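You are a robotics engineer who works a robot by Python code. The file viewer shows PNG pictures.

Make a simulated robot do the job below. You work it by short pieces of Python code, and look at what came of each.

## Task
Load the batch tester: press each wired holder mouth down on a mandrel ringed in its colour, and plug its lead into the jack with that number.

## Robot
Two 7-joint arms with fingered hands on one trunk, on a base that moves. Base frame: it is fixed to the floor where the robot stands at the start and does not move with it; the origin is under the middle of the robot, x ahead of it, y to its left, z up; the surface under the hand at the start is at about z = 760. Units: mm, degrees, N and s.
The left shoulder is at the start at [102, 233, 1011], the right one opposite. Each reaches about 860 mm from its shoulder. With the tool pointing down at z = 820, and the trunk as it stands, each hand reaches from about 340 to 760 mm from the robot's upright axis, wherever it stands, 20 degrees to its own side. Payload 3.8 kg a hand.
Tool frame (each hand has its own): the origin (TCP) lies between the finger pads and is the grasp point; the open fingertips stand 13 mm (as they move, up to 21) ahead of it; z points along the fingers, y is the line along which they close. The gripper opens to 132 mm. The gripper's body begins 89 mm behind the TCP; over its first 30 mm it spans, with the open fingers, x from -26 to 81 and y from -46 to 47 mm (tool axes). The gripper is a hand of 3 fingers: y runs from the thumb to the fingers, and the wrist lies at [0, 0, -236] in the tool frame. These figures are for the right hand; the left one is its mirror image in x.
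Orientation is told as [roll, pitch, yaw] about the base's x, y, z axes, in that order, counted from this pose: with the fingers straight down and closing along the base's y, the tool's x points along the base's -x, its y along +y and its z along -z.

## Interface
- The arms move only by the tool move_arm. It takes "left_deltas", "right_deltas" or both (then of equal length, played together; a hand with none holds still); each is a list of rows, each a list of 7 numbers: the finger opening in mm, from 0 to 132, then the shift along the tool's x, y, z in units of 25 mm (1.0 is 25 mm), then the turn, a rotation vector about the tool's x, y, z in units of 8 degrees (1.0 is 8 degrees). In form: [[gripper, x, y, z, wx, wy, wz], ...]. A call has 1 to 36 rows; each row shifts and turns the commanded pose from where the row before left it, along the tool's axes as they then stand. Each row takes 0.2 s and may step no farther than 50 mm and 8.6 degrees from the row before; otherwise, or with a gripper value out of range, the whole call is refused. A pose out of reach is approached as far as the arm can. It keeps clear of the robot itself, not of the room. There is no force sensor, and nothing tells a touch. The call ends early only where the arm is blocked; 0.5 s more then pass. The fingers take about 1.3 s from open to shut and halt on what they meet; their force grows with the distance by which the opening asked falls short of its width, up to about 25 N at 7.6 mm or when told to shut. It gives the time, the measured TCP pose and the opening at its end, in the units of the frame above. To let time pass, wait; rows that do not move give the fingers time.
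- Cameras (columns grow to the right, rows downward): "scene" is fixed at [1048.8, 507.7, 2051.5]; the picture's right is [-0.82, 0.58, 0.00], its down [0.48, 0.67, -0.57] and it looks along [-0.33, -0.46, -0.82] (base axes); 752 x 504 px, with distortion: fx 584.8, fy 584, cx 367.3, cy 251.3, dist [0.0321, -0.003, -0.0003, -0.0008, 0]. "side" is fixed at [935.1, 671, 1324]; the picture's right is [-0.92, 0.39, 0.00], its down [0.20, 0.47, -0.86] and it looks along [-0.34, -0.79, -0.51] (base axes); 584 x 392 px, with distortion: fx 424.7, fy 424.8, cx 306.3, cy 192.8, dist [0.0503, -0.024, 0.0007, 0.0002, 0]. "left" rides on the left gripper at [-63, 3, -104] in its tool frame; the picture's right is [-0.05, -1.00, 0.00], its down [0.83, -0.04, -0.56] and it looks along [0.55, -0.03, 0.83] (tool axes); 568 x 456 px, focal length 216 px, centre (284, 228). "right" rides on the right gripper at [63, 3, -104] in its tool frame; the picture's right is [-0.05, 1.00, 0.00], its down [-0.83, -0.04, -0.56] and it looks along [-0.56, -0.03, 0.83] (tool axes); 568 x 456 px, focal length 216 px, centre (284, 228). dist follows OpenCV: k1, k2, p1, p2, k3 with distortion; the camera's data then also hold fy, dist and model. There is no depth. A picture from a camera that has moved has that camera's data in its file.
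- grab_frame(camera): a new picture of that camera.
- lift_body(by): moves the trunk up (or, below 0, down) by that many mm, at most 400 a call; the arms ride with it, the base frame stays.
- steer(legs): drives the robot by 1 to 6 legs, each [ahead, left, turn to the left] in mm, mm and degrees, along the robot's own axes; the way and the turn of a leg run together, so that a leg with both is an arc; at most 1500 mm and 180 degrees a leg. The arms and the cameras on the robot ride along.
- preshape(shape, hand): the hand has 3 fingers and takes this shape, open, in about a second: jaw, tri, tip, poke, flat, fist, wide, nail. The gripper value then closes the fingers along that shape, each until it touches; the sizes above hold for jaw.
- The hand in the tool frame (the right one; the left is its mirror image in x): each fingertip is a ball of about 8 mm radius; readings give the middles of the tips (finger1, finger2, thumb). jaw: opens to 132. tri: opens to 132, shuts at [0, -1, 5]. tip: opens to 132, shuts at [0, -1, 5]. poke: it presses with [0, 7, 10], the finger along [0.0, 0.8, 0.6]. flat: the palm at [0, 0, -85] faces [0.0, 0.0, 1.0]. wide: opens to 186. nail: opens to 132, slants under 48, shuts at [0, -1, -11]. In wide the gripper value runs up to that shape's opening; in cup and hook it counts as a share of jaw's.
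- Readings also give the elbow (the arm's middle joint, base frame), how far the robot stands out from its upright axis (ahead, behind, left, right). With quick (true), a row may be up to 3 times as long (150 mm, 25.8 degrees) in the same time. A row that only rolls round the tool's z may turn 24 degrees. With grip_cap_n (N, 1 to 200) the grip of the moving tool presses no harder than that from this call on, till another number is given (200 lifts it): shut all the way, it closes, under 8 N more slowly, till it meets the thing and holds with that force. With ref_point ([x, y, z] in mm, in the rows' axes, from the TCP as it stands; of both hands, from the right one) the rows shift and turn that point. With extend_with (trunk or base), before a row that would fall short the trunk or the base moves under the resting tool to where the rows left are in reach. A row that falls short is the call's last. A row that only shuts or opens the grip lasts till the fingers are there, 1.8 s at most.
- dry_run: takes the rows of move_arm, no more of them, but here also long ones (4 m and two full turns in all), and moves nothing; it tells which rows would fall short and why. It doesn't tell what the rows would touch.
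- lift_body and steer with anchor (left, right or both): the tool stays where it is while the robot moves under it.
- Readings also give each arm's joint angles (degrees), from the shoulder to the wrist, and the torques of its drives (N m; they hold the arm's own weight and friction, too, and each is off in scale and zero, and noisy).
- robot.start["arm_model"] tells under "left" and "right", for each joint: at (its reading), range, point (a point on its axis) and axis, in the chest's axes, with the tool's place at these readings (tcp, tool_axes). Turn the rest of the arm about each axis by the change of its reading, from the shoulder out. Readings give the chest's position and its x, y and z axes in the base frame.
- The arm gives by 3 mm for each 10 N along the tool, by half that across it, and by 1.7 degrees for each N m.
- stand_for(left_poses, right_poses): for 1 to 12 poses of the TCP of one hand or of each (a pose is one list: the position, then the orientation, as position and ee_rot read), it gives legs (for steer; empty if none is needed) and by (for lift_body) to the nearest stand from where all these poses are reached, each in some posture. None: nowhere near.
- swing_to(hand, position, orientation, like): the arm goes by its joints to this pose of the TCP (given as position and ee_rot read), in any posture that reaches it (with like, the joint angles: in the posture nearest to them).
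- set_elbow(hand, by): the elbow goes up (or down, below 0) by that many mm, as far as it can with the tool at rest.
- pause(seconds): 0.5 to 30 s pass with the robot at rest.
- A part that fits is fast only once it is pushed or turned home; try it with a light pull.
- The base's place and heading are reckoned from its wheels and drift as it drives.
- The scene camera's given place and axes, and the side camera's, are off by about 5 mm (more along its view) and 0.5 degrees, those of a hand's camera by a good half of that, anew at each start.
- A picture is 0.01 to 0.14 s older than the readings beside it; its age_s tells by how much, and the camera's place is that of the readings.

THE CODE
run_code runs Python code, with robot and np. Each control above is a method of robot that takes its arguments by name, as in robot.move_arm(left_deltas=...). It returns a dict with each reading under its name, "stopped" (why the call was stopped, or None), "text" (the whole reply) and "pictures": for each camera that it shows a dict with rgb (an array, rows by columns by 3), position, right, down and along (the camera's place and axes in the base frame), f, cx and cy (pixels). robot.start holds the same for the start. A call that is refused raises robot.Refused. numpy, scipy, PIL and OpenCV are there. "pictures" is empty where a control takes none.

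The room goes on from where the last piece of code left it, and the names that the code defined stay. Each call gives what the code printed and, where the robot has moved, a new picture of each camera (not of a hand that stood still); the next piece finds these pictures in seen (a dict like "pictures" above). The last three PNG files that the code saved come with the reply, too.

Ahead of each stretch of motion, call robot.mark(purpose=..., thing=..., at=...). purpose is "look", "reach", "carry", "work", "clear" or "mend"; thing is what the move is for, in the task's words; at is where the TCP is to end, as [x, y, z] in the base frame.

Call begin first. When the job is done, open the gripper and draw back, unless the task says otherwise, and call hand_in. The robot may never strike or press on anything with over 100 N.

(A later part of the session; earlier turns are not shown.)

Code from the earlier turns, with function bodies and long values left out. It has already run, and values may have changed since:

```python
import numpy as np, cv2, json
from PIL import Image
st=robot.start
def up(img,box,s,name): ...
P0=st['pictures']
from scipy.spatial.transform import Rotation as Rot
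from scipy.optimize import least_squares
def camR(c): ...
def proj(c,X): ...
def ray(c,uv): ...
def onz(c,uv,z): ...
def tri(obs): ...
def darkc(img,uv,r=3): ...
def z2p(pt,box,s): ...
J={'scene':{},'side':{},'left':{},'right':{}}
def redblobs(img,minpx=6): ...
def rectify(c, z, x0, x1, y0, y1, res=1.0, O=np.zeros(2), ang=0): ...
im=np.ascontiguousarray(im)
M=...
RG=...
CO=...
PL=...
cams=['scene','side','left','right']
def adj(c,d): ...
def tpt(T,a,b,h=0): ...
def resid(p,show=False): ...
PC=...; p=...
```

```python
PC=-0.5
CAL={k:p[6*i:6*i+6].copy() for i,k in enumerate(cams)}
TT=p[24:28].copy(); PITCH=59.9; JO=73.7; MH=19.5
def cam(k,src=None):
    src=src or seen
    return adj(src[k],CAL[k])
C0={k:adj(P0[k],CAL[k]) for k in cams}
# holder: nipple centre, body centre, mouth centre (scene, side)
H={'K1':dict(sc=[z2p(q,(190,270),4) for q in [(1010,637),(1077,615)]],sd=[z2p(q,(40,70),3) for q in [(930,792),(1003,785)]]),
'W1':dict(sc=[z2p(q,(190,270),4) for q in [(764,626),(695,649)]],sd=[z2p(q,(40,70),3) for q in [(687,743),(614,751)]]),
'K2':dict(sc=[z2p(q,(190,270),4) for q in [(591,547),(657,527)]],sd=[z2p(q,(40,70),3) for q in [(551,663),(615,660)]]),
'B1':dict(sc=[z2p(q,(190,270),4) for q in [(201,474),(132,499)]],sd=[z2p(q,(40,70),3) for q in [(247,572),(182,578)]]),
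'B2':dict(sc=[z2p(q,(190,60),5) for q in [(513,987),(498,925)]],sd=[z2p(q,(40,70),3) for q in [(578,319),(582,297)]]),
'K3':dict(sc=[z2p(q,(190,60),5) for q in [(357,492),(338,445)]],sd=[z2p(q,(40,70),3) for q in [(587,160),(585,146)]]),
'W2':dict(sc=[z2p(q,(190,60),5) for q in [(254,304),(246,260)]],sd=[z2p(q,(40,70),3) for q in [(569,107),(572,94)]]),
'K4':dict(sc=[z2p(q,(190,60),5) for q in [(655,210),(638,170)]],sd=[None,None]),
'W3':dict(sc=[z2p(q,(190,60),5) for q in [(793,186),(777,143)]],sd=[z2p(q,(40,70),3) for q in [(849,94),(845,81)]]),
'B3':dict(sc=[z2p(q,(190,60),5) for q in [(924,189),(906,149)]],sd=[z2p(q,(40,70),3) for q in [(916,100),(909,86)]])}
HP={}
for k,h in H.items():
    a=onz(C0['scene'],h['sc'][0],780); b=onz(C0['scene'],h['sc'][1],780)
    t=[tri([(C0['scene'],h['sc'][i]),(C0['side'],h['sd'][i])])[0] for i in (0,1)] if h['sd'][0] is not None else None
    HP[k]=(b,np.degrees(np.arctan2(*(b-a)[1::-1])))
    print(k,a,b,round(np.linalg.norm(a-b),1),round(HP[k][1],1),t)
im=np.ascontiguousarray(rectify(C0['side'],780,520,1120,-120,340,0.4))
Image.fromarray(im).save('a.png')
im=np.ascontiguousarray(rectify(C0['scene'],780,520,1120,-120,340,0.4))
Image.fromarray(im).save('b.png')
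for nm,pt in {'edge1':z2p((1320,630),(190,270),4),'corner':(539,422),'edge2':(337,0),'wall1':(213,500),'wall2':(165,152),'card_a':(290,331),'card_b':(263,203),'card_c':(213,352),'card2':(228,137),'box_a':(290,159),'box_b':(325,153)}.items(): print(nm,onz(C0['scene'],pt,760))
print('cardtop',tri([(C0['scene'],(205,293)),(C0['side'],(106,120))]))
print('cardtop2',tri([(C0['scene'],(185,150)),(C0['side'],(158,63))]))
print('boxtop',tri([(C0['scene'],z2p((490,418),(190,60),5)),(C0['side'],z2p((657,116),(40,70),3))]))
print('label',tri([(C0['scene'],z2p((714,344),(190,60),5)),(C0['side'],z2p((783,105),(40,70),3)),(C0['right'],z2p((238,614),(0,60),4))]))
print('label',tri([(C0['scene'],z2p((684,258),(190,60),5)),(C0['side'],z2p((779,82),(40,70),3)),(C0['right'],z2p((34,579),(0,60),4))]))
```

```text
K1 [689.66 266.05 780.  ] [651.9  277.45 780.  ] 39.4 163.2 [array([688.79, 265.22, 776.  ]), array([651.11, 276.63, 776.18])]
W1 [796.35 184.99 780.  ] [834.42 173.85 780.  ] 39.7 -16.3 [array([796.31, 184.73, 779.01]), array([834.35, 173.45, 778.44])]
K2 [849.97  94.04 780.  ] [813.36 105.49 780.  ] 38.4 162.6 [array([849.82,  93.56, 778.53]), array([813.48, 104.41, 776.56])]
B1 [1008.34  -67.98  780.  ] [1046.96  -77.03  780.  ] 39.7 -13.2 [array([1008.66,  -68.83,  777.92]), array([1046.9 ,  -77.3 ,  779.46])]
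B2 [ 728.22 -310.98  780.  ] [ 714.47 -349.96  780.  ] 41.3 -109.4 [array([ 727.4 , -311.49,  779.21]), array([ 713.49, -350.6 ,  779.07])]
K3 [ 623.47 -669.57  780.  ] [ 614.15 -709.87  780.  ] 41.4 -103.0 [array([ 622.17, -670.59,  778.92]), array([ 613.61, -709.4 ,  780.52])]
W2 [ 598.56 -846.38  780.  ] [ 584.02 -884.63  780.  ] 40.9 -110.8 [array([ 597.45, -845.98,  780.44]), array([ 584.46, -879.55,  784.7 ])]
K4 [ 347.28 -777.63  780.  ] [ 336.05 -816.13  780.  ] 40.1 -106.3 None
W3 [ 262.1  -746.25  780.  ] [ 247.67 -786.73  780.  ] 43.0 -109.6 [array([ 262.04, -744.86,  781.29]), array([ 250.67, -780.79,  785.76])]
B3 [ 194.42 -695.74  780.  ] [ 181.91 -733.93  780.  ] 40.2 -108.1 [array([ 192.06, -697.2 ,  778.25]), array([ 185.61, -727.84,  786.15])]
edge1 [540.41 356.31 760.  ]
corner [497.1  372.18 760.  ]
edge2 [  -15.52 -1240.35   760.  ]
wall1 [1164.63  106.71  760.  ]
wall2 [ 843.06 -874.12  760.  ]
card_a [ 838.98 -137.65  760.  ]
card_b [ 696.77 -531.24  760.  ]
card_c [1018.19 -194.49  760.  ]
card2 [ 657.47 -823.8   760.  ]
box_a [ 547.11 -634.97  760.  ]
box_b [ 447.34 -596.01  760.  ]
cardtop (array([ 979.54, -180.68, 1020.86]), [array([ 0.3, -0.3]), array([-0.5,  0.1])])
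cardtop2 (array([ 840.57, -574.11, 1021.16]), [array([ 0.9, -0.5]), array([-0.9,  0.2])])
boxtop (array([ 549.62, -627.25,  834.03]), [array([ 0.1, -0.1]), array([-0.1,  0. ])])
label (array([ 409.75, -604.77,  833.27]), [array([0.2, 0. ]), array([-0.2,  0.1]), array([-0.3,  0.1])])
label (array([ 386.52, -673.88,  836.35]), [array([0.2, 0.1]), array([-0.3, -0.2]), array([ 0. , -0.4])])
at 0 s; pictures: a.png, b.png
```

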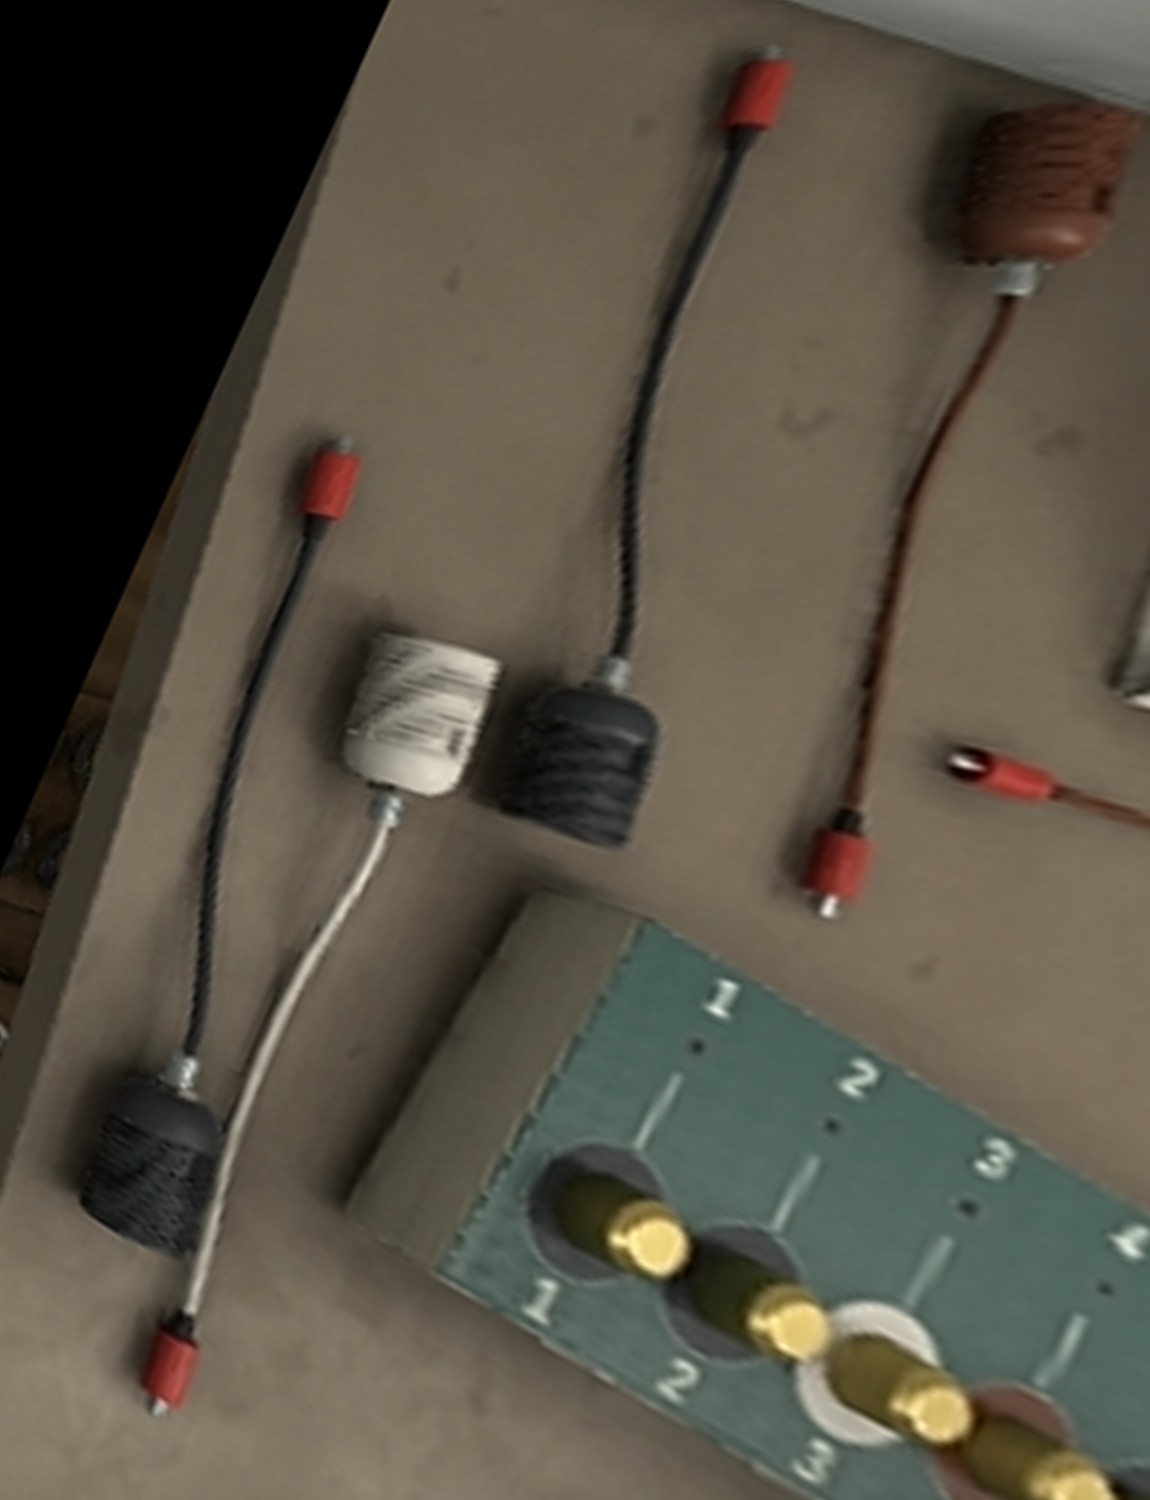

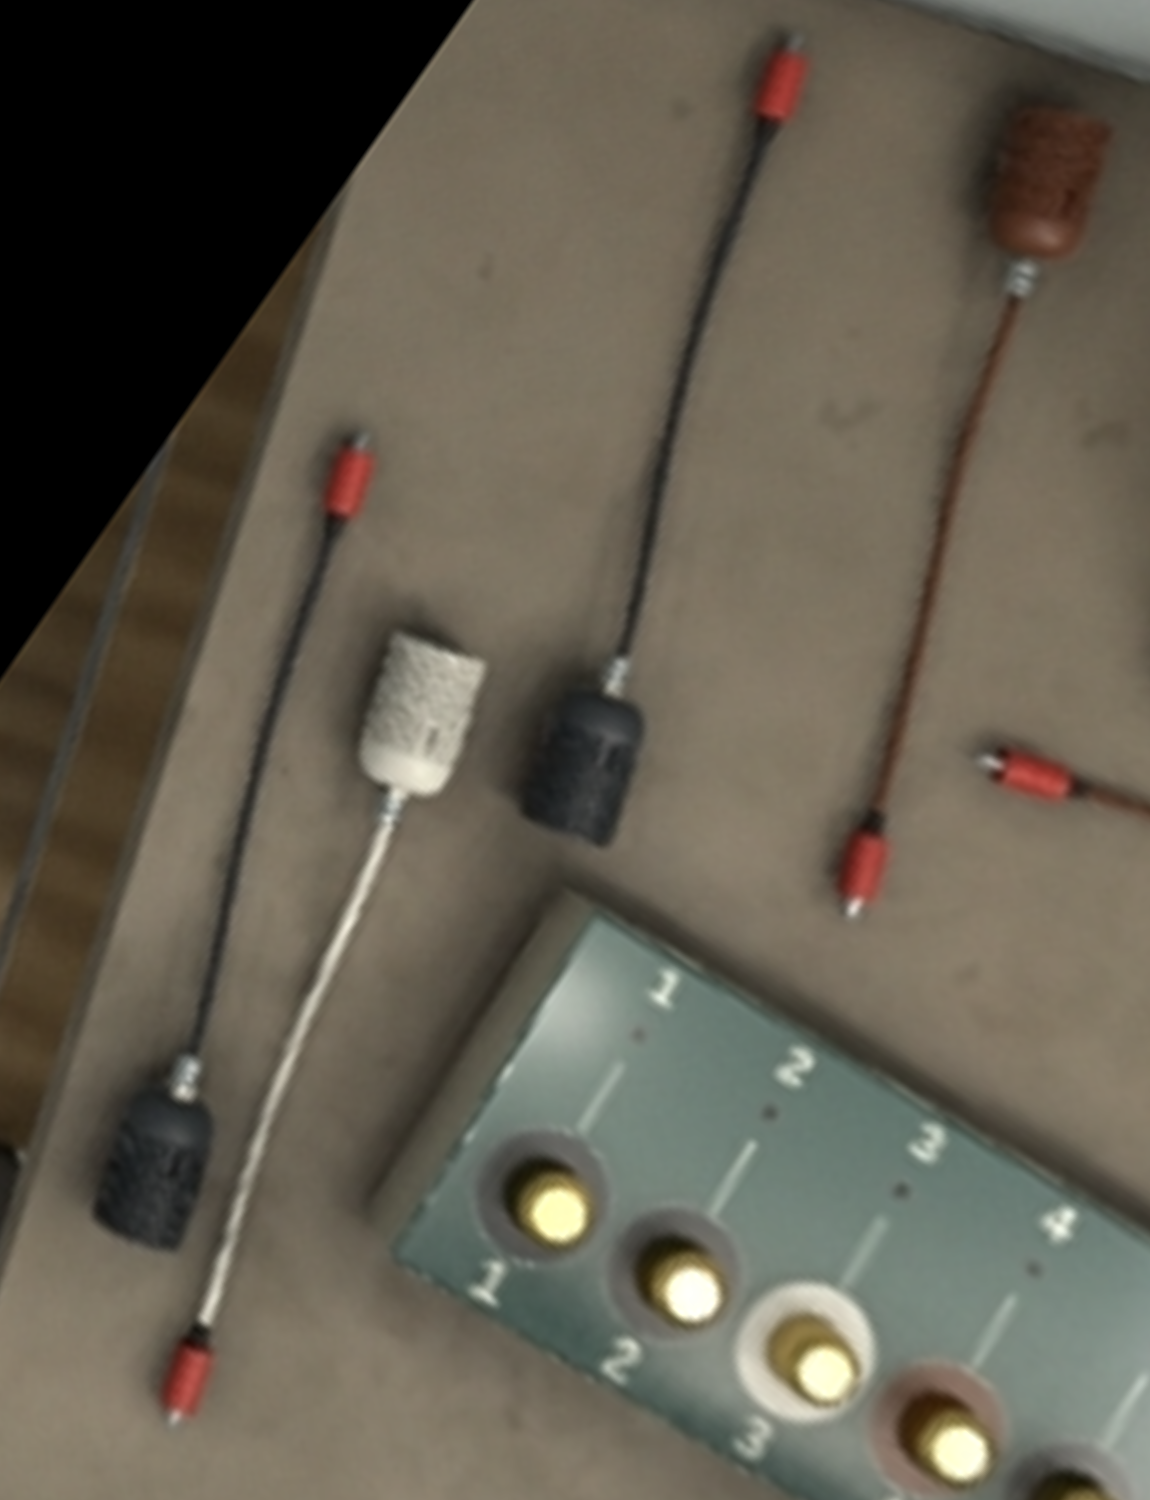

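```python
AM=st['arm_model']
R0=np.diag([-1.,1,-1])
def rpy2R(e): return Rot.from_euler('xyz',e,degrees=True).as_matrix()@R0
def R2rpy(R): return Rot.from_matrix(R@R0.T).as_euler('xyz',degrees=True)
def chest(r): return np.array(r['chest position'],float),np.array(r['chest axes'],float).T
def rodr(a,t):
    K=np.array([[0,-a[2],a[1]],[a[2],0,-a[0]],[-a[1],a[0],0]]); return np.eye(3)+np.sin(t)*K+(1-np.cos(t))*K@K
_AM={h:dict(at=np.array(m['at']),rng=np.array(m['range']),pt=np.array(m['point']),ax=np.array([np.array(a)/np.linalg.norm(a) for a in m['axis']]),tcp=np.array(m['tcp']),R=np.array(m['tool_axes']).T) for h,m in AM.items()}
def fk(h,q,ch,full=False):
    m=_AM[h]; R=ch[1].copy(); t=ch[0].copy(); pts=[];axs=[]
    for i in range(7):
        pts.append(R@m['pt'][i]+t); axs.append(R@m['ax'][i])
        Ri=rodr(m['ax'][i],np.radians(q[i]-m['at'][i])); t=t+R@(m['pt'][i]-Ri@m['pt'][i]); R=R@Ri
    P=R@m['tcp']+t; RR=R@m['R']
    return (P,RR,np.array(pts),np.array(axs)) if full else (P,RR)
ch0=chest(st)
for h in ('left','right'):
    P,RR,pts,axs=fk(h,st[h+'_joint angles'],ch0,True); print(h,P,R2rpy(RR)); print(pts)
def hd(a): return np.array([np.cos(np.radians(a)),np.sin(np.radians(a)),0])
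Z=np.array([0,0,1.])
def toolR(h,head,tilt,camup):
    # fingers point toward heading 'head', 'tilt' deg from straight down; camera on the upper/front side if camup
    t=np.radians(tilt); z=-np.cos(t)*Z+np.sin(t)*hd(head); e=np.sin(t)*Z+np.cos(t)*hd(head)
    c=e if camup else -e; x=c if h=='right' else -c
    return np.stack([x,np.cross(z,x),z],1)
def pose(P,R): return [float(v) for v in np.r_[P,R2rpy(R)]]
for nm,h,th in [('K1','left',30),('K2','left',30),('W1','left',40),('B1','left',45),('B1','right',45),('B2','right',30),('K3','right',30),('W2','right',35),('K4','right',30),('B3','right',30)]:
    for cu in (True,False):
        try:
            r=robot.stand_for(**{h+'_poses':[pose(HP[nm][0],toolR(h,HP[nm][1],th,cu))]}); print(nm,h,cu,r['text'] if r else r)
        except Exception as e: print(nm,e)
for nm,a,b in [('kneeR',(505,285),(452,265)),('kneeL',(538,320),(508,325))]: print(nm,tri([(C0['scene'],a),(C0['side'],b)]))
up(P0['scene']['rgb'],(420,60,700,400),4,'a.png'); up(P0['side']['rgb'],(370,0,584,392),3,'b.png')
```

```text
left [438.18  29.49 983.66] [-0.01  0.   -0.02]
[[  71.67  174.9   990.25]
 [ 101.68  233.6  1010.73]
 [ 188.87  263.85 1039.61]
 [ 398.19  307.62 1117.54]
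 [ 429.47  221.77 1157.5 ]
 [ 438.13   29.51 1220.04]
 [ 438.2    29.53 1165.09]]
right [ 305.7  -210.28 1053.41] [0.02 0.02 0.03]
[[  71.67 -172.9   990.25]
 [  86.86 -240.2   987.31]
 [  85.31 -300.85 1062.54]
 [ 103.13 -426.86 1251.35]
 [ 174.29 -363.96 1281.62]
 [ 305.8  -210.34 1289.76]
 [ 305.75 -210.3  1234.72]]
K1 left True legs: [[150.0, 0.0, 0.0]]
by: -100.0
K1 left False legs: [[150.0, 0.0, 0.0]]
by: -100.0
K2 left True legs: [[225.0, 225.0, 0.0], [0.0, 0.0, -60.0]]
by: 0.0
K2 left False legs: [[225.0, 225.0, 0.0], [0.0, 0.0, -60.0]]
by: 0.0
W1 left True legs: [[75.0, 0.0, 0.0]]
by: -100.0
W1 left False legs: [[75.0, 0.0, 0.0]]
by: -100.0
B1 left True legs: [[150.0, 0.0, 0.0], [0.0, 0.0, -60.0]]
by: 0.0
B1 left False legs: [[150.0, 0.0, 0.0], [0.0, 0.0, -60.0]]
by: 0.0
B1 right True legs: [[225.0, 225.0, 0.0], [0.0, 0.0, 15.0]]
by: -100.0
B1 right False legs: [[225.0, 225.0, 0.0], [0.0, 0.0, 15.0]]
by: -100.0
B2 right True legs: [[150.0, 0.0, 0.0], [0.0, 0.0, 15.0]]
by: 0.0
B2 right False legs: [[150.0, 0.0, 0.0], [0.0, 0.0, 15.0]]
by: 0.0
K3 right True legs: [[75.0, -225.0, 0.0]]
by: 0.0
K3 right False legs: [[75.0, -225.0, 0.0]]
by: 0.0
W2 right True legs: [[0.0, -450.0, 0.0], [0.0, 0.0, 15.0]]
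by: 0.0
W2 right False legs: [[0.0, -450.0, 0.0], [0.0, 0.0, 15.0]]
by: 0.0
K4 right True legs: [[0.0, -75.0, 0.0]]
by: 0.0
K4 right False legs: [[0.0, -75.0, 0.0]]
by: 0.0
B3 right True legs: []
by: 0.0
B3 right False legs: []
by: 0.0
kneeR (array([186.8 , -22.42, 518.42]), [array([-2.6,  0.4]), array([ 2.9, -0.2])])
kneeL (array([ 73.76,  90.25, 346.07]), [array([3.9, 0.1]), array([-4.8, -0.5])])
at 0 s; pictures: scene, side, a.png, b.png
```

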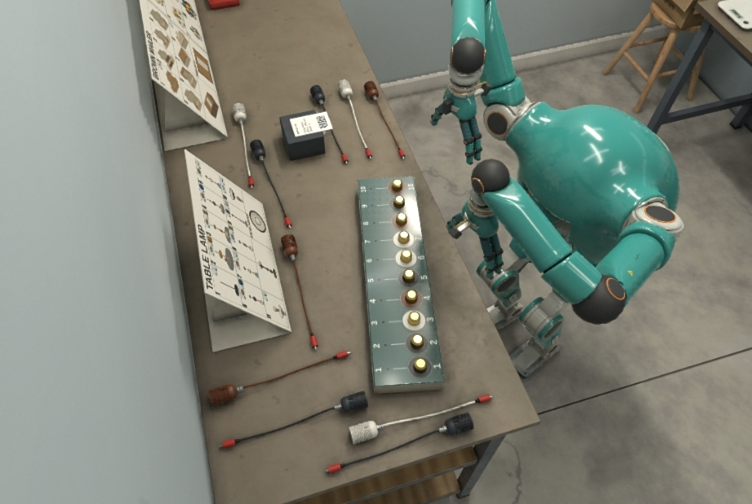

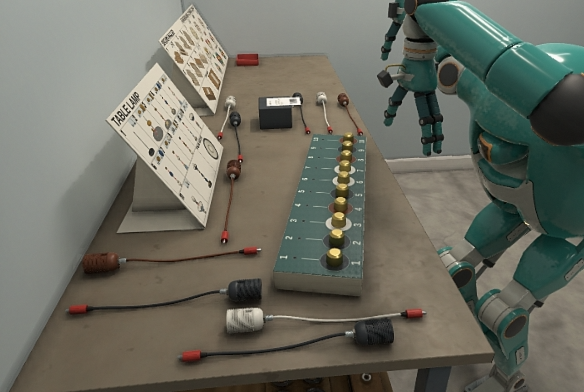

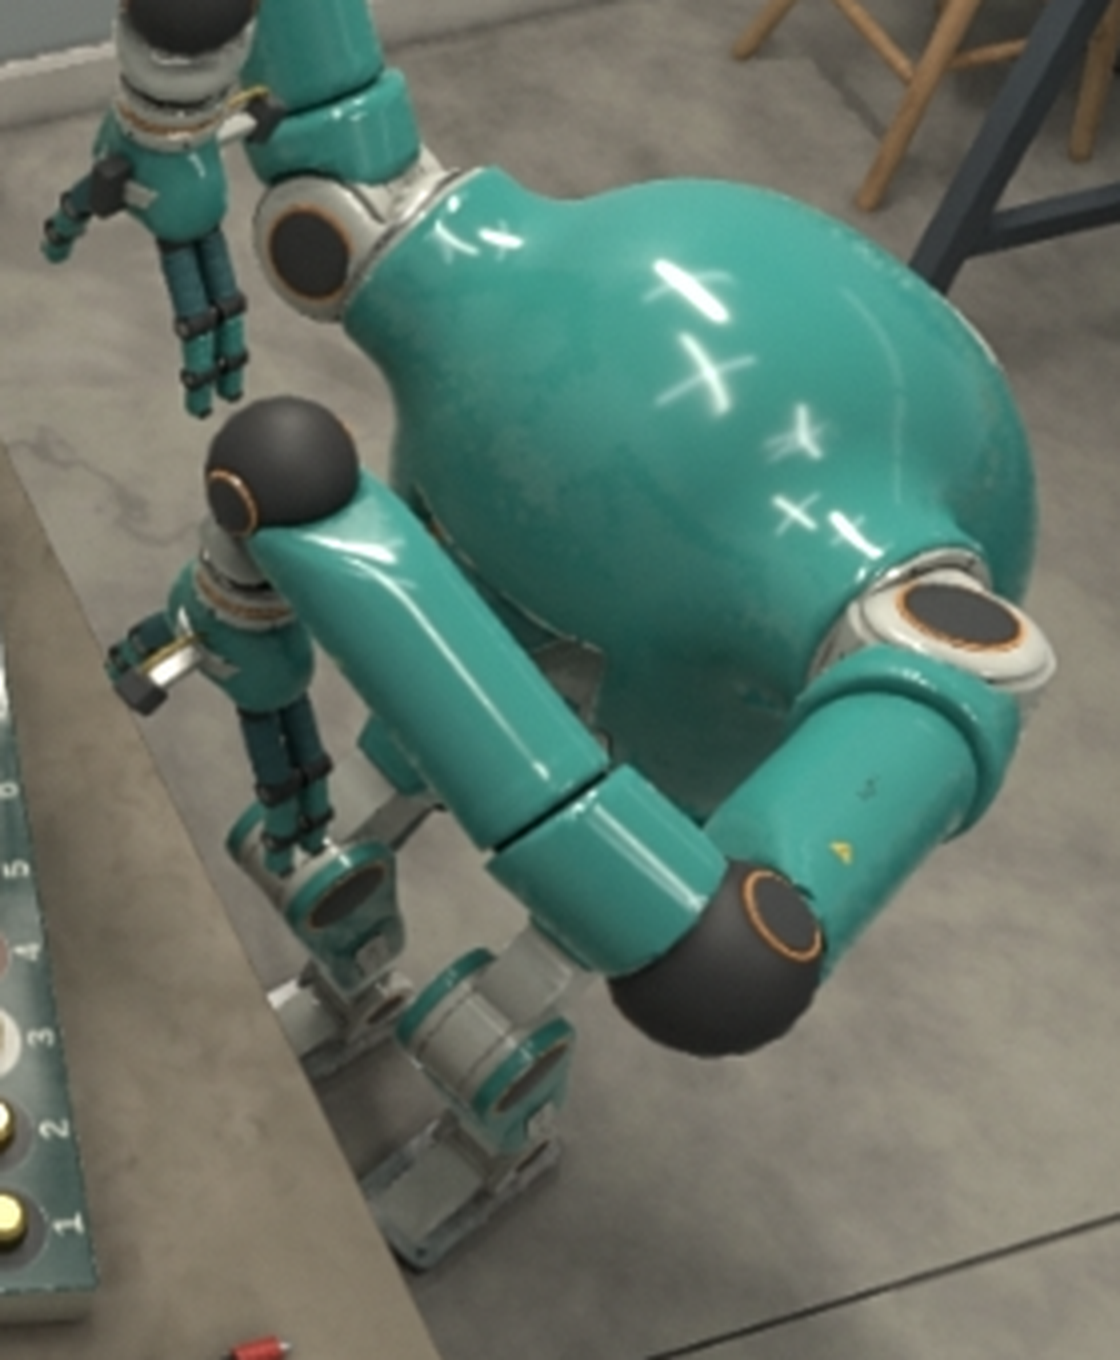

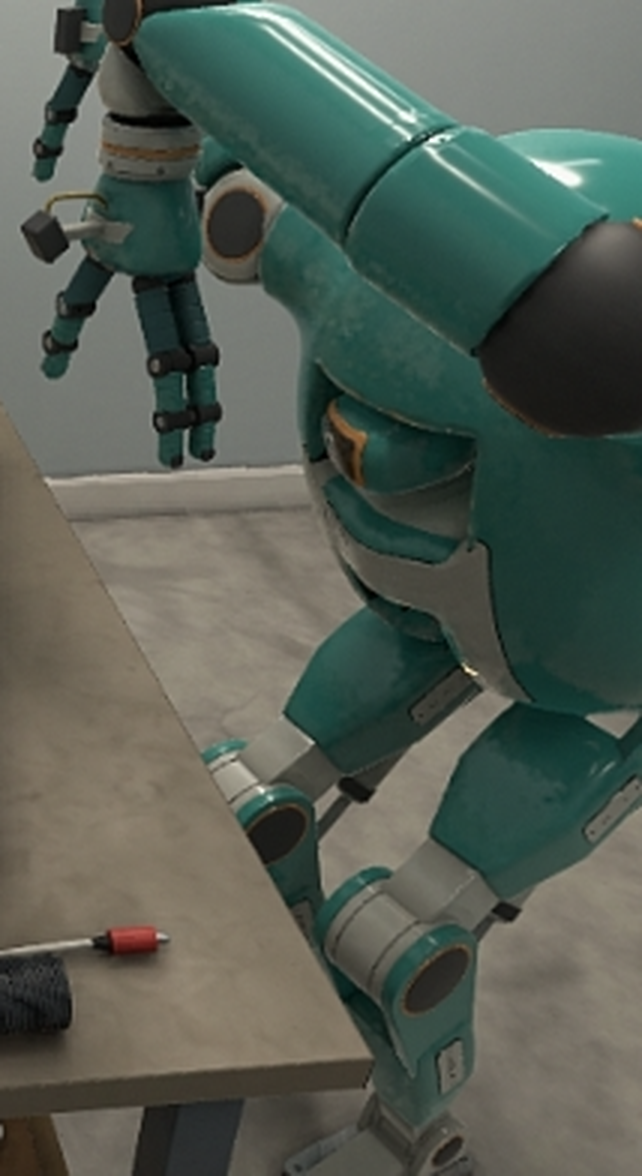

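```python
NT=hd(-17.6); TV=hd(72.4)
def tf(P): return np.array([np.dot(P[:3],NT),np.dot(P[:3],TV),P[2]])
def ft(X,Y,z=0): return NT*X+TV*Y+Z*z
print('kneeL',tri([(C0['left'],(258,214)),(C0['side'],z2p((400,950),(370,0),3)),(C0['scene'],z2p((490,1035),(420,60),4))]))
print('kneeR',tri([(C0['left'],(317,215)),(C0['scene'],z2p((315,865),(420,60),4)),(C0['right'],(320,15))]))
print('footL',onz(C0['left'],(265,176),30),onz(C0['scene'],z2p((390,1240),(420,60),4),30))
for q in [(318,310),(303,400),(310,480),(370,600),(440,650)]:
    d=ray(C0['side'],z2p(q,(370,0),3)); c=C0['side']['position']; print(q,c+d*(0-c[1])/d[1])
print('leg top',tf(onz(C0['scene'],(492,438),730)),'leg foot',tf(onz(C0['scene'],(465,495),0)))
for X in (1000,1050,1100,1130,1160,1200):
  for Y in (244,-400):
    try:
        r=robot.stand_for(left_poses=[pose(ft(X,Y,780),toolR('left',-17.6,45,True))])
        L=r['legs']; print(X,Y,L,r['by'],tf(np.array([L[0][0],L[0][1],0])) if L else None)
    except Exception as e: print(X,Y,e, r['text'] if r else None)
up(P0['scene']['rgb'],(320,380,560,504),5,'a.png'); up(P0['right']['rgb'],(250,0,568,260),4,'b.png')
```

```text
kneeL (array([102.97, 101.5 , 403.6 ]), [array([0.2, 0.2]), array([-0.1, -0.2]), array([0. , 0.5])])
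kneeR (array([ 102.14, -106.57,  392.75]), [array([-2.3,  0.3]), array([-1.1, -1.1]), array([-1.4,  0.8])])
footL [111.44 102.35  30.  ] [111.93 109.29  30.  ]
(318, 310) [ 255.57    0.   1006.78]
(303, 400) [251.79   0.   937.58]
(310, 480) [227.73   0.   866.77]
(370, 600) [130.93   0.   732.9 ]
(440, 650) [ 27.78   0.   653.34]
leg top [466.88 500.41 730.  ] leg foot [417.29 478.52   0.  ]
1000 244 [[150.0, 0.0, 0.0], [0.0, 0.0, -60.0]] 0.0 [142.98  45.36   0.  ]
1000 -400 [[0.0, -375.0, 0.0], [0.0, 0.0, -60.0]] -100.0 [ 113.39 -357.45    0.  ]
1050 244 [[150.0, 0.0, 0.0], [0.0, 0.0, -60.0]] -100.0 [142.98  45.36   0.  ]
1050 -400 [[0.0, -450.0, 0.0], [0.0, 0.0, -60.0]] -100.0 [ 136.07 -428.94    0.  ]
1100 244 [[150.0, 0.0, 0.0], [0.0, 0.0, -60.0]] -100.0 [142.98  45.36   0.  ]
1100 -400 [[0.0, -450.0, 0.0], [0.0, 0.0, -60.0]] -200.0 [ 136.07 -428.94    0.  ]
1130 244 [[150.0, 0.0, 0.0], [0.0, 0.0, -60.0]] -100.0 [142.98  45.36   0.  ]
1130 -400 [[0.0, -450.0, 0.0], [0.0, 0.0, -60.0]] -200.0 [ 136.07 -428.94    0.  ]
1160 244 [[225.0, 225.0, 0.0], [0.0, 0.0, -90.0]] -100.0 [146.43 282.5    0.  ]
1160 -400 None None None
1200 244 [[750.0, 600.0, 0.0], [0.0, 0.0, -90.0]] -200.0 [533.47 798.69   0.  ]
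1200 -400 None None None
at 0 s; pictures: scene, side, a.png, b.png
```

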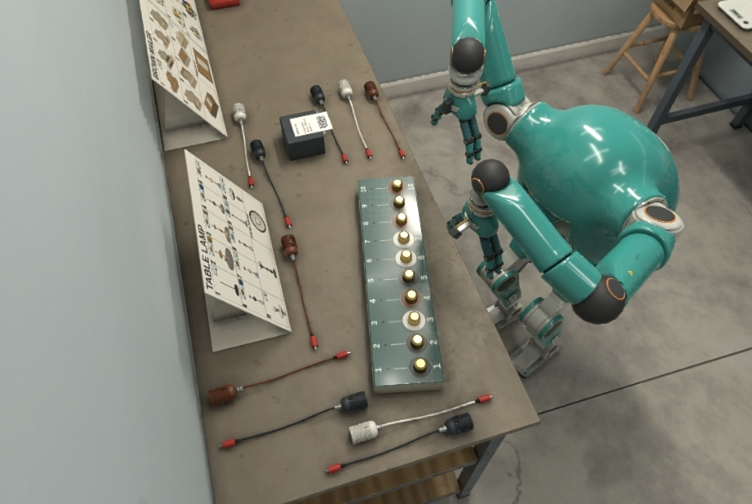

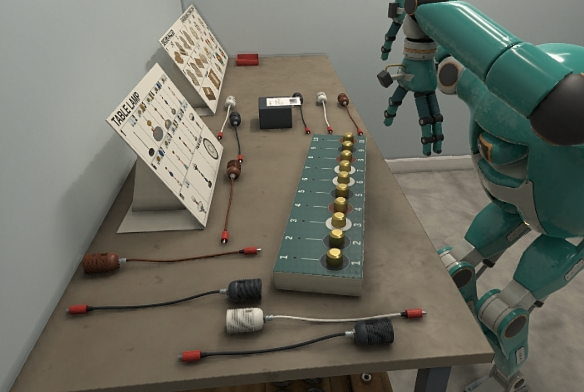

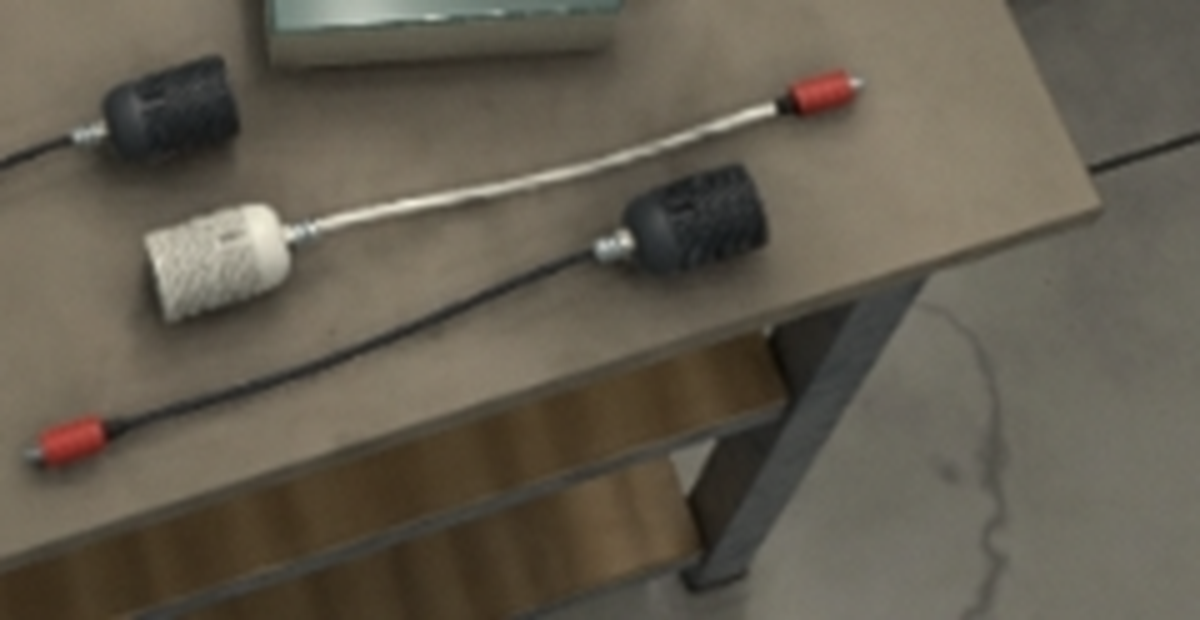

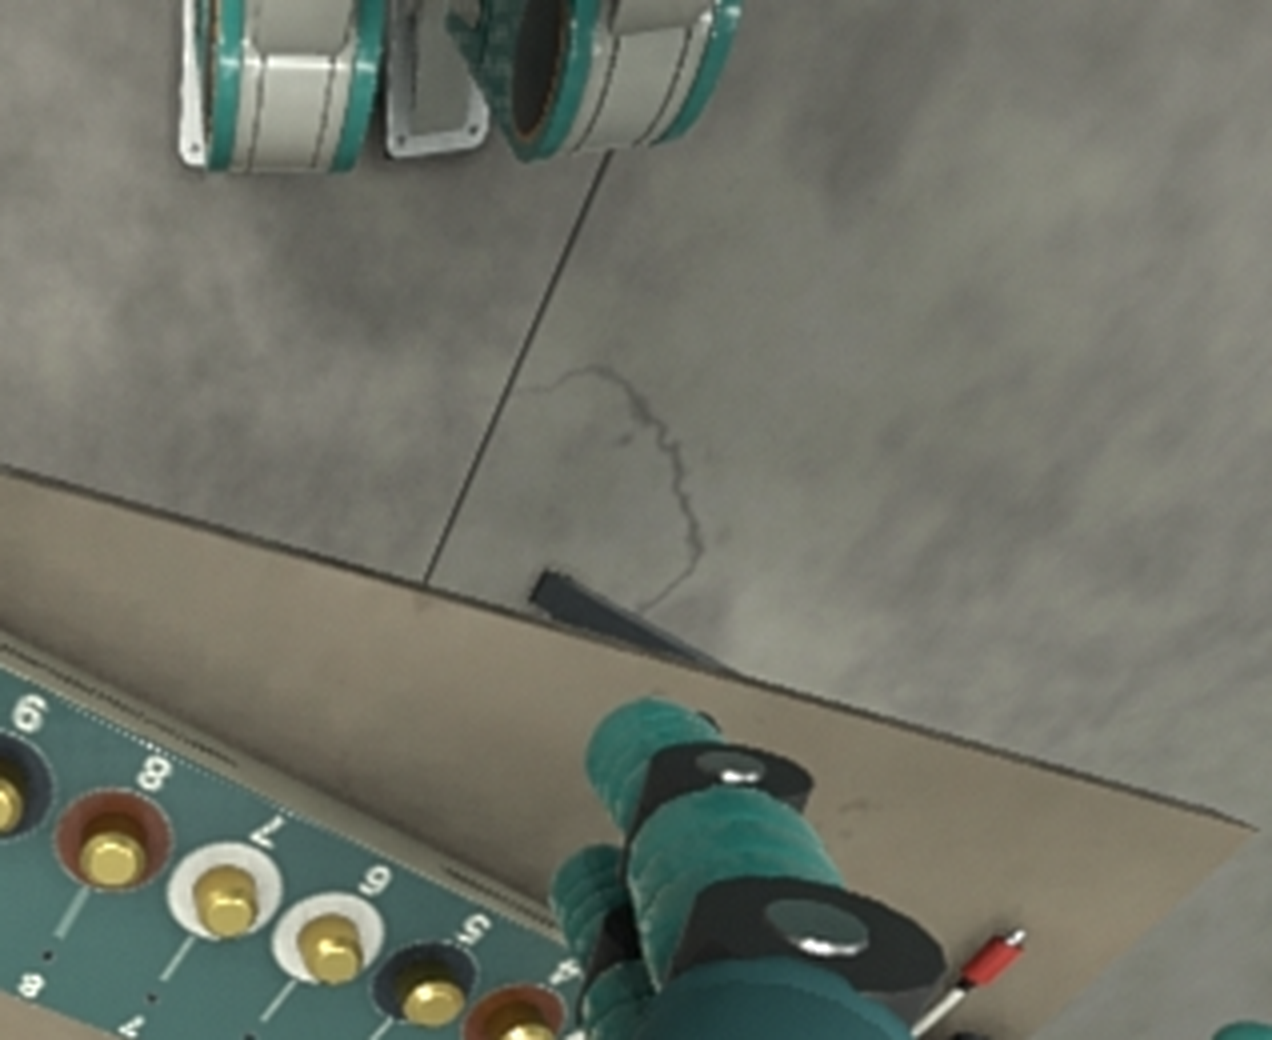

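```python
from scipy.ndimage import gaussian_filter1d
from scipy.spatial.transform import Slerp
def rv(R): return Rot.from_matrix(R).as_rotvec()
def ang(Ra,Rb): return np.degrees(np.linalg.norm(rv(Ra.T@Rb)))
def rot(axis,deg): return Rot.from_rotvec(np.array(axis,float)/np.linalg.norm(axis)*np.radians(deg)).as_matrix()
def meas(h,r=None):
    r=r or LAST; return np.array(r[h+'_position'],float),rpy2R(r[h+'_ee_rot'])
LAST=st
def torows(P,R,seq):
    rows=[]
    for P2,R2,g in seq:
        rows.append([float(g)]+list(map(float,R.T@(P2-P)/25))+list(map(float,np.degrees(rv(R.T@R2))/8))); P,R=P2,R2
    return rows
def ik(h,P,R,q,ch,it=30,null=0.15):
    m=_AM[h]; q=np.array(q,float); mid=m['rng'].mean(1); half=(m['rng'][:,1]-m['rng'][:,0])/2
    for i in range(it):
        p_,R_,pts,ax=fk(h,q,ch,True)
        e=np.r_[P-p_,300*rv(R@R_.T)]
        Jm=np.r_[np.cross(ax,p_-pts).T,300*ax.T]
        Ji=Jm.T@np.linalg.inv(Jm@Jm.T+25*np.eye(6))
        x=(q-mid)/half; g=-(x**5)*null
        dq=Ji@e+((np.eye(7)-np.linalg.pinv(Jm)@Jm)@g if i<it-6 else 0)
        dq*=min(1,.3/max(1e-9,np.abs(dq).max()))
        q=np.clip(q+np.degrees(dq),m['rng'][:,0]+1,m['rng'][:,1]-1)
    p_,R_,pts,ax=fk(h,q,ch,True)
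    return q,np.linalg.norm(P-p_),ang(R,R_),pts[3]
def standch(X,Y,hrel,ch=None):
    ch=ch or ch0; Rz=rot(Z,hrel-17.6); return (ft(X,Y)+Rz@(ch[0]-np.array([-1,-2,0])*0),Rz@ch[1])
def mand(n,h=0,T=None): return tpt(TT if T is None else T,(5.5-n)*PITCH,0,h)
def jack(n,h=0,T=None): return tpt(TT if T is None else T,(5.5-n)*PITCH,JO,h)
NH=-np.degrees(TT[3]); NN=hd(NH); UU=hd(NH+90)
def interp(wps,dp=30,da=6):
    out=[]
    for (Pa,Ra),(Pb,Rb) in zip(wps[:-1],wps[1:]):
        n=int(np.ceil(max(np.linalg.norm(Pb-Pa)/dp,ang(Ra,Rb)/da,1)))
        for i in range(1,n+1): out.append((Pa+(Pb-Pa)*i/n,Ra@Rot.from_rotvec(rv(Ra.T@Rb)*i/n).as_matrix()))
    return out
def simpath(h,wps,q,ch,names=None):
    for i in range(len(wps)-1):
        worst=0
        for P,R in interp(wps[i:i+2]):
            q,e,a,el=ik(h,P,R,q,ch,it=12); worst=max(worst,e,a)
        print('  ',names[i+1] if names else i+1,np.round(q),'err',round(worst,1),'elbow(tf)',np.round(tf(el)))
    return q
def placeR(h,az,lean=0,laz=None,th=45):
    R=toolR(h,az,90-th,False)
    return rot(np.cross(Z,hd(NH if laz is None else laz)),lean)@R
def seqA(stand):
    ch=standch(*stand); h='left'; q=st['left_joint angles']; W=[fk(h,q,ch)]; N=['start']
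    for nm,n,th in [('B1',4,45),('W1',3,45),('K2',2,40),('K1',1,45)]:
        Rg=toolR(h,HP[nm][1],th,True); Pg=HP[nm][0]
        W+=[(Pg+Z*90-Rg[:,2]*40,Rg),(Pg,Rg),(Pg+Z*150-Rg[:,2]*40,Rg),(mand(n,150),placeR(h,NH-55,25,th=th)),(mand(n,38),placeR(h,NH-55,th=th)),(mand(n,15)+NN*120,toolR(h,NH-90,30,False)),(jack(n,120),toolR(h,NH-90,30,False))]
        N+=[nm+' pre',nm,nm+' up','over','place%d'%n,'plug','jack up']
    simpath(h,W,q,ch,N); return W,N,ch
WA,NA,chA=seqA((120,230,-25))
def virt(h,W,ch):
    chn=chest(LAST); Rr=chn[1]@ch[1].T
    V=[(chn[0]+Rr@(P-ch[0]),Rr@R,60) for P,R in W]
    return robot.dry_run(**{h+'_deltas':torows(*meas(h),V)})
r=virt('left',WA[1:15],chA); print(r.keys()); print(r['text'])
```

```text
B1 pre [ 123.   67.  -86.   69. -119.   67.  -23.] err 0.0 elbow(tf) [ 626.  450. 1064.]
   B1 [ 114.   60.  -90.   58. -122.   54.  -19.] err 0.0 elbow(tf) [ 635.  424. 1009.]
   B1 up [ 129.   67.  -85.   65. -115.   71.  -29.] err 0.0 elbow(tf) [ 622.  443. 1089.]
   over [123.  92. -61. 132. -63.  62. 127.] err 0.0 elbow(tf) [ 566.  579. 1096.]
   place4 [  94.   93.  -54.  143. -121.   56.  148.] err 101.2 elbow(tf) [ 565.  600. 1038.]
   plug [ 99.  76. -56. 109. -77.  67.  67.] err 47.4 elbow(tf) [ 611.  525. 1002.]
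   jack up [112.  81. -54. 115. -67.  75.  75.] err 0.0 elbow(tf) [ 603.  533. 1055.]
   W1 pre [  98.  126.  -62.  143. -117.   68.   -4.] err 12.0 elbow(tf) [ 423.  680. 1121.]
   W1 [  78.  114.  -67.  140. -144.   62.   13.] err 11.2 elbow(tf) [ 483.  661. 1089.]
   W1 up [  90.  130.  -43.  140. -102.   69.  -11.] err 0.0 elbow(tf) [ 403.  675. 1146.]
   over [111. 105. -50. 133. -55.  64. 114.] err 0.0 elbow(tf) [ 519.  633. 1092.]
   place3 [  81.  117.  -48.  143. -113.   33.  136.] err 125.0 elbow(tf) [ 471.  661. 1109.]
   plug [ 88.  83. -46. 110. -73.  70.  59.] err 59.8 elbow(tf) [588. 571. 998.]
   jack up [101.  90. -44. 116. -63.  77.  67.] err 0.0 elbow(tf) [ 576.  582. 1050.]
   K2 pre [ 130.   55. -124.   19.  -36.  114.  106.] err 64.5 elbow(tf) [ 630.  388. 1065.]
   K2 [ 120.   67. -110.   50.  -43.  108.  118.] err 27.0 elbow(tf) [ 629.  458. 1039.]
   K2 up [ 130.   47. -124.    3.  -37.  114.   99.] err 114.6 elbow(tf) [ 627.  343. 1057.]
   over [169. 146. 108.   3.  60. 114. 171.] err 1289.5 elbow(tf) [331. 706. 919.]
   place2 [169. 146. 108.   3.  58. 114. 171.] err 622.8 elbow(tf) [331. 706. 919.]
   plug [169. 146. 107.   3.  53. 114. 171.] err 657.9 elbow(tf) [331. 706. 919.]
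   jack up [169. 146. 107.   3.  52. 114. 171.] err 663.9 elbow(tf) [331. 706. 919.]
   K1 pre [169. 146.  90.   3.  19. 114. 171.] err 653.5 elbow(tf) [324. 708. 924.]
   K1 [169. 146.  87.   3.  10. 114. 163.] err 532.2 elbow(tf) [323. 709. 925.]
   K1 up [169. 146.  88.   3.   6. 114. 129.] err 585.9 elbow(tf) [323. 708. 925.]
   over [169. 146.  92.   3.   3. 114.  55.] err 696.3 elbow(tf) [325. 708. 923.]
   place1 [169. 146.  93.   3.   1. 114.  28.] err 689.3 elbow(tf) [325. 708. 923.]
   plug [169. 146.  89.   3.  -6. 114. -48.] err 778.4 elbow(tf) [324. 708. 924.]
   jack up [169. 146.  90.   3.  -6. 114. -98.] err 772.6 elbow(tf) [324. 708. 924.]
dict_keys(['stopped', 'text', 'left hand would fall short', 'left fingertips at the last pose, as now bent (base frame)', 'pictures'])
left hand would fall short: row 5, 6, 12 (row 5: joint 4 at its end (1 is at the shoulder); short by 60.0 mm and 13.0 degrees; another posture of the arm reaches the last pose; with extend_with the robot looks for a place from which the rows are in reach)
left fingertips at the last pose, as now bent (base frame): [[401.0, 169.0, 919.0], [405.0, 149.0, 931.0], [548.0, 190.0, 926.0]]
at 0 s; pictures: scene, side
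```

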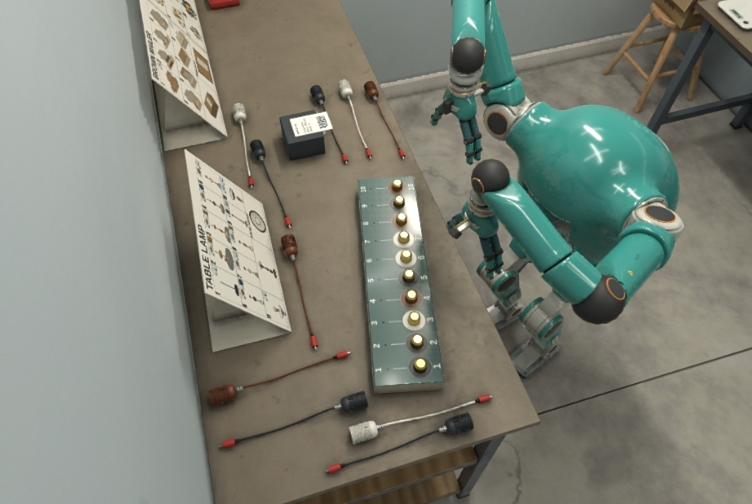

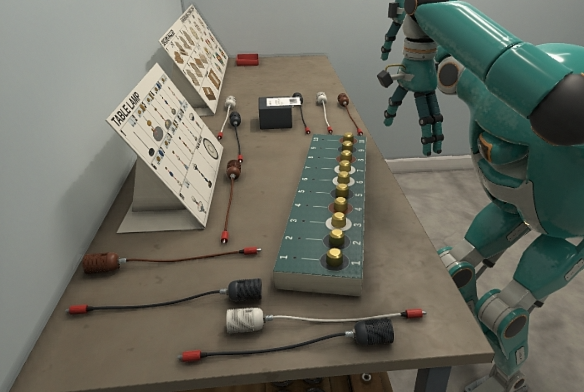

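```python
import time
def fkb(h,Q,ch):
    m=_AM[h]; N=len(Q); R=np.broadcast_to(ch[1],(N,3,3)).copy(); t=np.broadcast_to(ch[0],(N,3)).copy(); pts=np.zeros((N,7,3)); axs=np.zeros((N,7,3))
    for i in range(7):
        pts[:,i]=R@m['pt'][i]+t; axs[:,i]=R@m['ax'][i]
        a=m['ax'][i]; K=np.array([[0,-a[2],a[1]],[a[2],0,-a[0]],[-a[1],a[0],0]]); th=np.radians(Q[:,i]-m['at'][i])
        Ri=np.eye(3)+np.sin(th)[:,None,None]*K+(1-np.cos(th))[:,None,None]*(K@K)
        t=t+np.einsum('nij,nj->ni',R,m['pt'][i]-Ri@m['pt'][i]); R=R@Ri
    return R@m['tcp']+t,R@m['R'],pts,axs
def ikb(h,P,R,Q,ch,it=40,null=.12):
    m=_AM[h]; Q=np.array(Q,float); lo,hi=m['rng'].T; mid=(lo+hi)/2; half=(hi-lo)/2
    for i in range(it):
        p_,R_,pts,ax=fkb(h,Q,ch)
        e=np.c_[P-p_,300*Rot.from_matrix(R@R_.transpose(0,2,1)).as_rotvec()]
        Jm=np.concatenate([np.cross(ax,p_[:,None]-pts),300*ax],2).transpose(0,2,1)
        Wt=np.ones(Q.shape)
        for k in range(2):
            Jw=Jm*Wt[:,None,:]; Ji=Jw.transpose(0,2,1)@np.linalg.inv(Jw@Jw.transpose(0,2,1)+30*np.eye(6))
            dq=np.einsum('nij,nj->ni',Ji,e)
            if i<it-5:
                g=-(((Q-mid)/half)**7)*null*Wt; dq+=g-np.einsum('nij,nj->ni',Ji,np.einsum('nij,nj->ni',Jw,g))
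            Wt=np.where(((Q<=lo+.51)&(dq<0))|((Q>=hi-.51)&(dq>0)),0,Wt)
        dq*=np.minimum(1,.35/np.maximum(1e-9,np.abs(dq).max(1)))[:,None]
        Q=np.clip(Q+np.degrees(dq),lo+.5,hi-.5)
    p_,R_,pts,ax=fkb(h,Q,ch)
    err=np.linalg.norm(P-p_,axis=1)+5*np.degrees(np.linalg.norm(Rot.from_matrix(R@R_.transpose(0,2,1)).as_rotvec(),axis=1))
    return Q,err,pts,np.minimum(Q-lo,hi-Q).min(1)
def ik(h,P,R,q,ch,it=14,null=.12):
    Q,e,pts,mg=ikb(h,P,R,[q],ch,it,null); return Q[0],e[0],0,pts[0,3]
def torso(Pl):  # clearance of points given in robot frame
    d=(Pl-np.array([20,0,930]))/np.array([225,215,270]); return (np.linalg.norm(d,axis=-1)-1)*225
def scan(h,poses,stands,seeds):
    out=np.zeros((len(stands),len(poses)))
    for j,(P,R) in enumerate(poses):
        Ps=[];Rs=[]
        for X,Y,hr in stands:
            Rz=rot(Z,hr-17.6); Ps.append(Rz.T@(P-ft(X,Y))); Rs.append(Rz.T@R)
        Ps=np.array(Ps);Rs=np.array(Rs); best=np.full(len(stands),-99.)
        for s in seeds:
            Q,e,pts,mg=ikb(h,Ps,Rs,np.tile(s,(len(stands),1)),ch0,45)
            cl=np.minimum(torso(pts[:,5])-55,torso((pts[:,5]+pts[:,3])/2)-55)
            mg=np.minimum(mg,cl/2); mg=np.where(pts[:,3,2]<900,np.minimum(mg,0),mg)
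            best=np.maximum(best,np.where(e<2,mg,-e/5))
        out[:,j]=best
    return out
h='left'; poses=[];nms=[]
for nm,n,th in [('B1',4,45),('W1',3,45),('K2',2,35),('K1',1,45)]:
    Rg=toolR(h,HP[nm][1],th,True); Pg=HP[nm][0]
    poses+=[(Pg,Rg),(Pg+Z*70,Rg),(mand(n,38),placeR(h,NH-75,th=th)),(jack(n,20),toolR(h,NH-90,30,False))]; nms+=[nm,'up','pl%d'%n,'j']
stands=[(X,Y,hr) for X in (60,100,140) for Y in (50,150,250,350,450) for hr in (-60,-45,-30,-15,0,15)]
t0=time.time(); o=scan(h,poses,stands,[[120,70,-60,100,-70,80,0],[110,90,-60,120,-80,60,110]]); print(time.time()-t0)
print(nms)
for i in np.argsort(-o.min(1))[:14]: print(stands[i],np.round(o[i]).astype(int))
```

```text
3.8333091735839844
['B1', 'up', 'pl4', 'j', 'W1', 'up', 'pl3', 'j', 'K2', 'up', 'pl2', 'j', 'K1', 'up', 'pl1', 'j']
(140, 250, -15) [40 42  5 32  7  6  3 29 10  5  3 28 20 12  7 29]
(60, 350, -45) [41 43  5 32  7  6  3 29  9  3  3 28 27 18  4 24]
(100, 350, -30) [27 30 10 38  8  7  6 33 10  5  3 30 24 16  5 29]
(100, 250, -30) [43 46  1 26  5  5  1 24 10  5  2 25 20 11  7 27]
(140, 50, -15) [44 48  0 20 16 15  6 24  7  1 12 30  9  2 11 31]
(60, 250, -30) [26 29  7 34 14 13  8 33  2  0 11 34 15  6 15 37]
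(140, 150, -15) [43 46  0 23  8  7  1 23  9  4  7 26 13  3 13 30]
(60, 150, -30) [43 44  4 28 17 13  9 30  2  0  9 30 14  5  6 26]
(100, 450, -45) [35 37 11 39  6  5  5 32 15  8  0 27 20 15  0 25]
(100, 150, -15) [32 35  6 32 16 16  9 32  0 -2 15 35 11  2 21 40]
(140, 350, -30) [42 45  4 31  1  0  0 25 16 11  1 22 21 16 -2 20]
(100, 150, -30) [43 46 -2 19 10  7  1 21  8  2  3 24 19 11 -2 20]
(140, 450, -30) [-4 -2 20 49 11 10 12 40 14  9  3 33 13  9  2 28]
(100, 250, -15) [-5 -4 12 41 16 15 11 38 -1 -3 11 37 17 10 15 39]
at 0 s; pictures: none, as the robot has not moved
```

```python
poses=[];nms=[]
for nm,n,th in [('B1',4,45),('W1',3,45),('K2',2,35),('K1',1,45)]:
    Rg=toolR(h,HP[nm][1],th,True); Pg=HP[nm][0]
    poses+=[(Pg,Rg),(Pg+Z*50-Rg[:,2]*10,Rg),(mand(n,38),placeR(h,NH-90,th=th)),(mand(n,90),placeR(h,NH-90,20,th=th))]; nms+=[nm,'up','pl%d'%n,'lean']
stands=[(X,Y,hr) for X in (40,70,100,130) for Y in (100,175,250,325,400) for hr in (-50,-40,-30,-20,-10)]
t0=time.time(); o=scan(h,poses,stands,[[120,70,-60,100,-70,80,0],[110,90,-60,120,-80,60,110]]); print(time.time()-t0)
print(nms)
for i in np.argsort(-o.min(1))[:14]: print(stands[i],np.round(o[i]).astype(int))
# elastica estimate of the hanging lead
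from scipy.optimize import minimize
def elastica(lean,B=2.8e5,mp=120,L=215,n=30):
    ds=L/n
    def shape(t):
        x=np.r_[0,np.cumsum(np.sin(t)*ds)]; z=np.r_[0,np.cumsum(np.cos(t)*ds)]; return x,z
    def E(t):
        x,z=shape(t); k=np.diff(np.r_[np.radians(lean),t]); wgt=np.r_[2,np.ones(n-1)]
        return (B/2*(wgt*k**2).sum()/ds+((z[1:]+z[:-1])/2).sum()*ds+mp*(z[-1]+20*np.cos(t[-1])))/1e4
    t=minimize(E,np.linspace(np.radians(lean),2.8,n),method='BFGS').x; x,z=shape(t)
    return np.round([x[-1]+20*np.sin(t[-1]),z[-1]+20*np.cos(t[-1]),np.degrees(t[-1]),z.max()])
for B in (1.5e5,2.8e5,6e5):
    for mp in (50,150,300): print(B,mp,elastica(0,B,mp),elastica(30,B,mp),elastica(90,B,mp))
```

```text
4.542035102844238
['B1', 'up', 'pl4', 'lean', 'W1', 'up', 'pl3', 'lean', 'K2', 'up', 'pl2', 'lean', 'K1', 'up', 'pl1', 'lean']
(130, 325, -20) [22 33 19 32  9  6 15 28 10  5 13 23 23 18 14 27]
(100, 325, -30) [37 43 15 28  7  4 12 25 10  5 12 22 23 15 14 27]
(130, 400, -30) [29 37 20 32  7  4 14 27 14  9 10 20 17 14  9 22]
(130, 175, -20) [42 44  6 19  6  4  8 21 10  5 15 24 15  6 19 28]
(70, 325, -40) [43 46 12 26  7  5 11 24  9  4 13 23 25 16 14 20]
(100, 175, -30) [42 44  5 18  8  6  8 21  9  3 13 17 19 11  9 16]
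(130, 100, -20) [42 45  5 18 11  9 10 22  8  3 18 23 13  4 14 22]
(130, 250, -20) [45 46 11 24  6  3  9 23 11  6 12 22 19 11 14 27]
(100, 250, -30) [43 44  8 21  5  3  8 21 10  5 13 22 20 12 16 23]
(70, 250, -40) [45 45  7 21  7  5  9 22  8  3 10 13 23 16  4 11]
(100, 400, -40) [40 46 15 28  5  2 11 24 14  8  9 19 23 20  9 22]
(70, 400, -50) [44 45 13 26  5  2 10 23 12  5 10 18 25 20  8 13]
(100, 100, -30) [45 47  6 18  8  1  9 16  6  1  8 11 19 12  4 11]
(40, 325, -50) [43 48 12 25  9  6 12 20  7  1  7 10 20 15  1  7]
150000.0 50 [  55. -184.  179.   13.] [  52. -198.  180.    7.] [  37. -221.  180.    0.]
150000.0 150 [  44. -193.  180.   11.] [  42. -204.  180.    6.] [  30. -223.  180.    0.]
150000.0 300 [  36. -200.  180.    9.] [  34. -210.  180.    4.] [  25. -225.  180.    0.]
280000.0 50 [  80. -162.  176.   19.] [  76. -182.  177.   10.] [  53. -215.  179.    0.]
280000.0 150 [  62. -176.  179.   15.] [  59. -192.  180.    8.] [  42. -218.  180.    0.]
280000.0 300 [  49. -187.  180.   13.] [  47. -200.  180.    7.] [  34. -221.  180.    0.]
600000.0 50 [ 132. -115.  162.   29.] [ 123. -149.  167.   15.] [  86. -202.  173.    0.]
600000.0 150 [  96. -145.  175.   23.] [  91. -170.  176.   12.] [  65. -210.  178.    0.]
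600000.0 300 [  74. -163.  179.   19.] [  71. -182.  179.   10.] [  51. -214.  179.    0.]
at 0 s; pictures: none, as the robot has not moved
```

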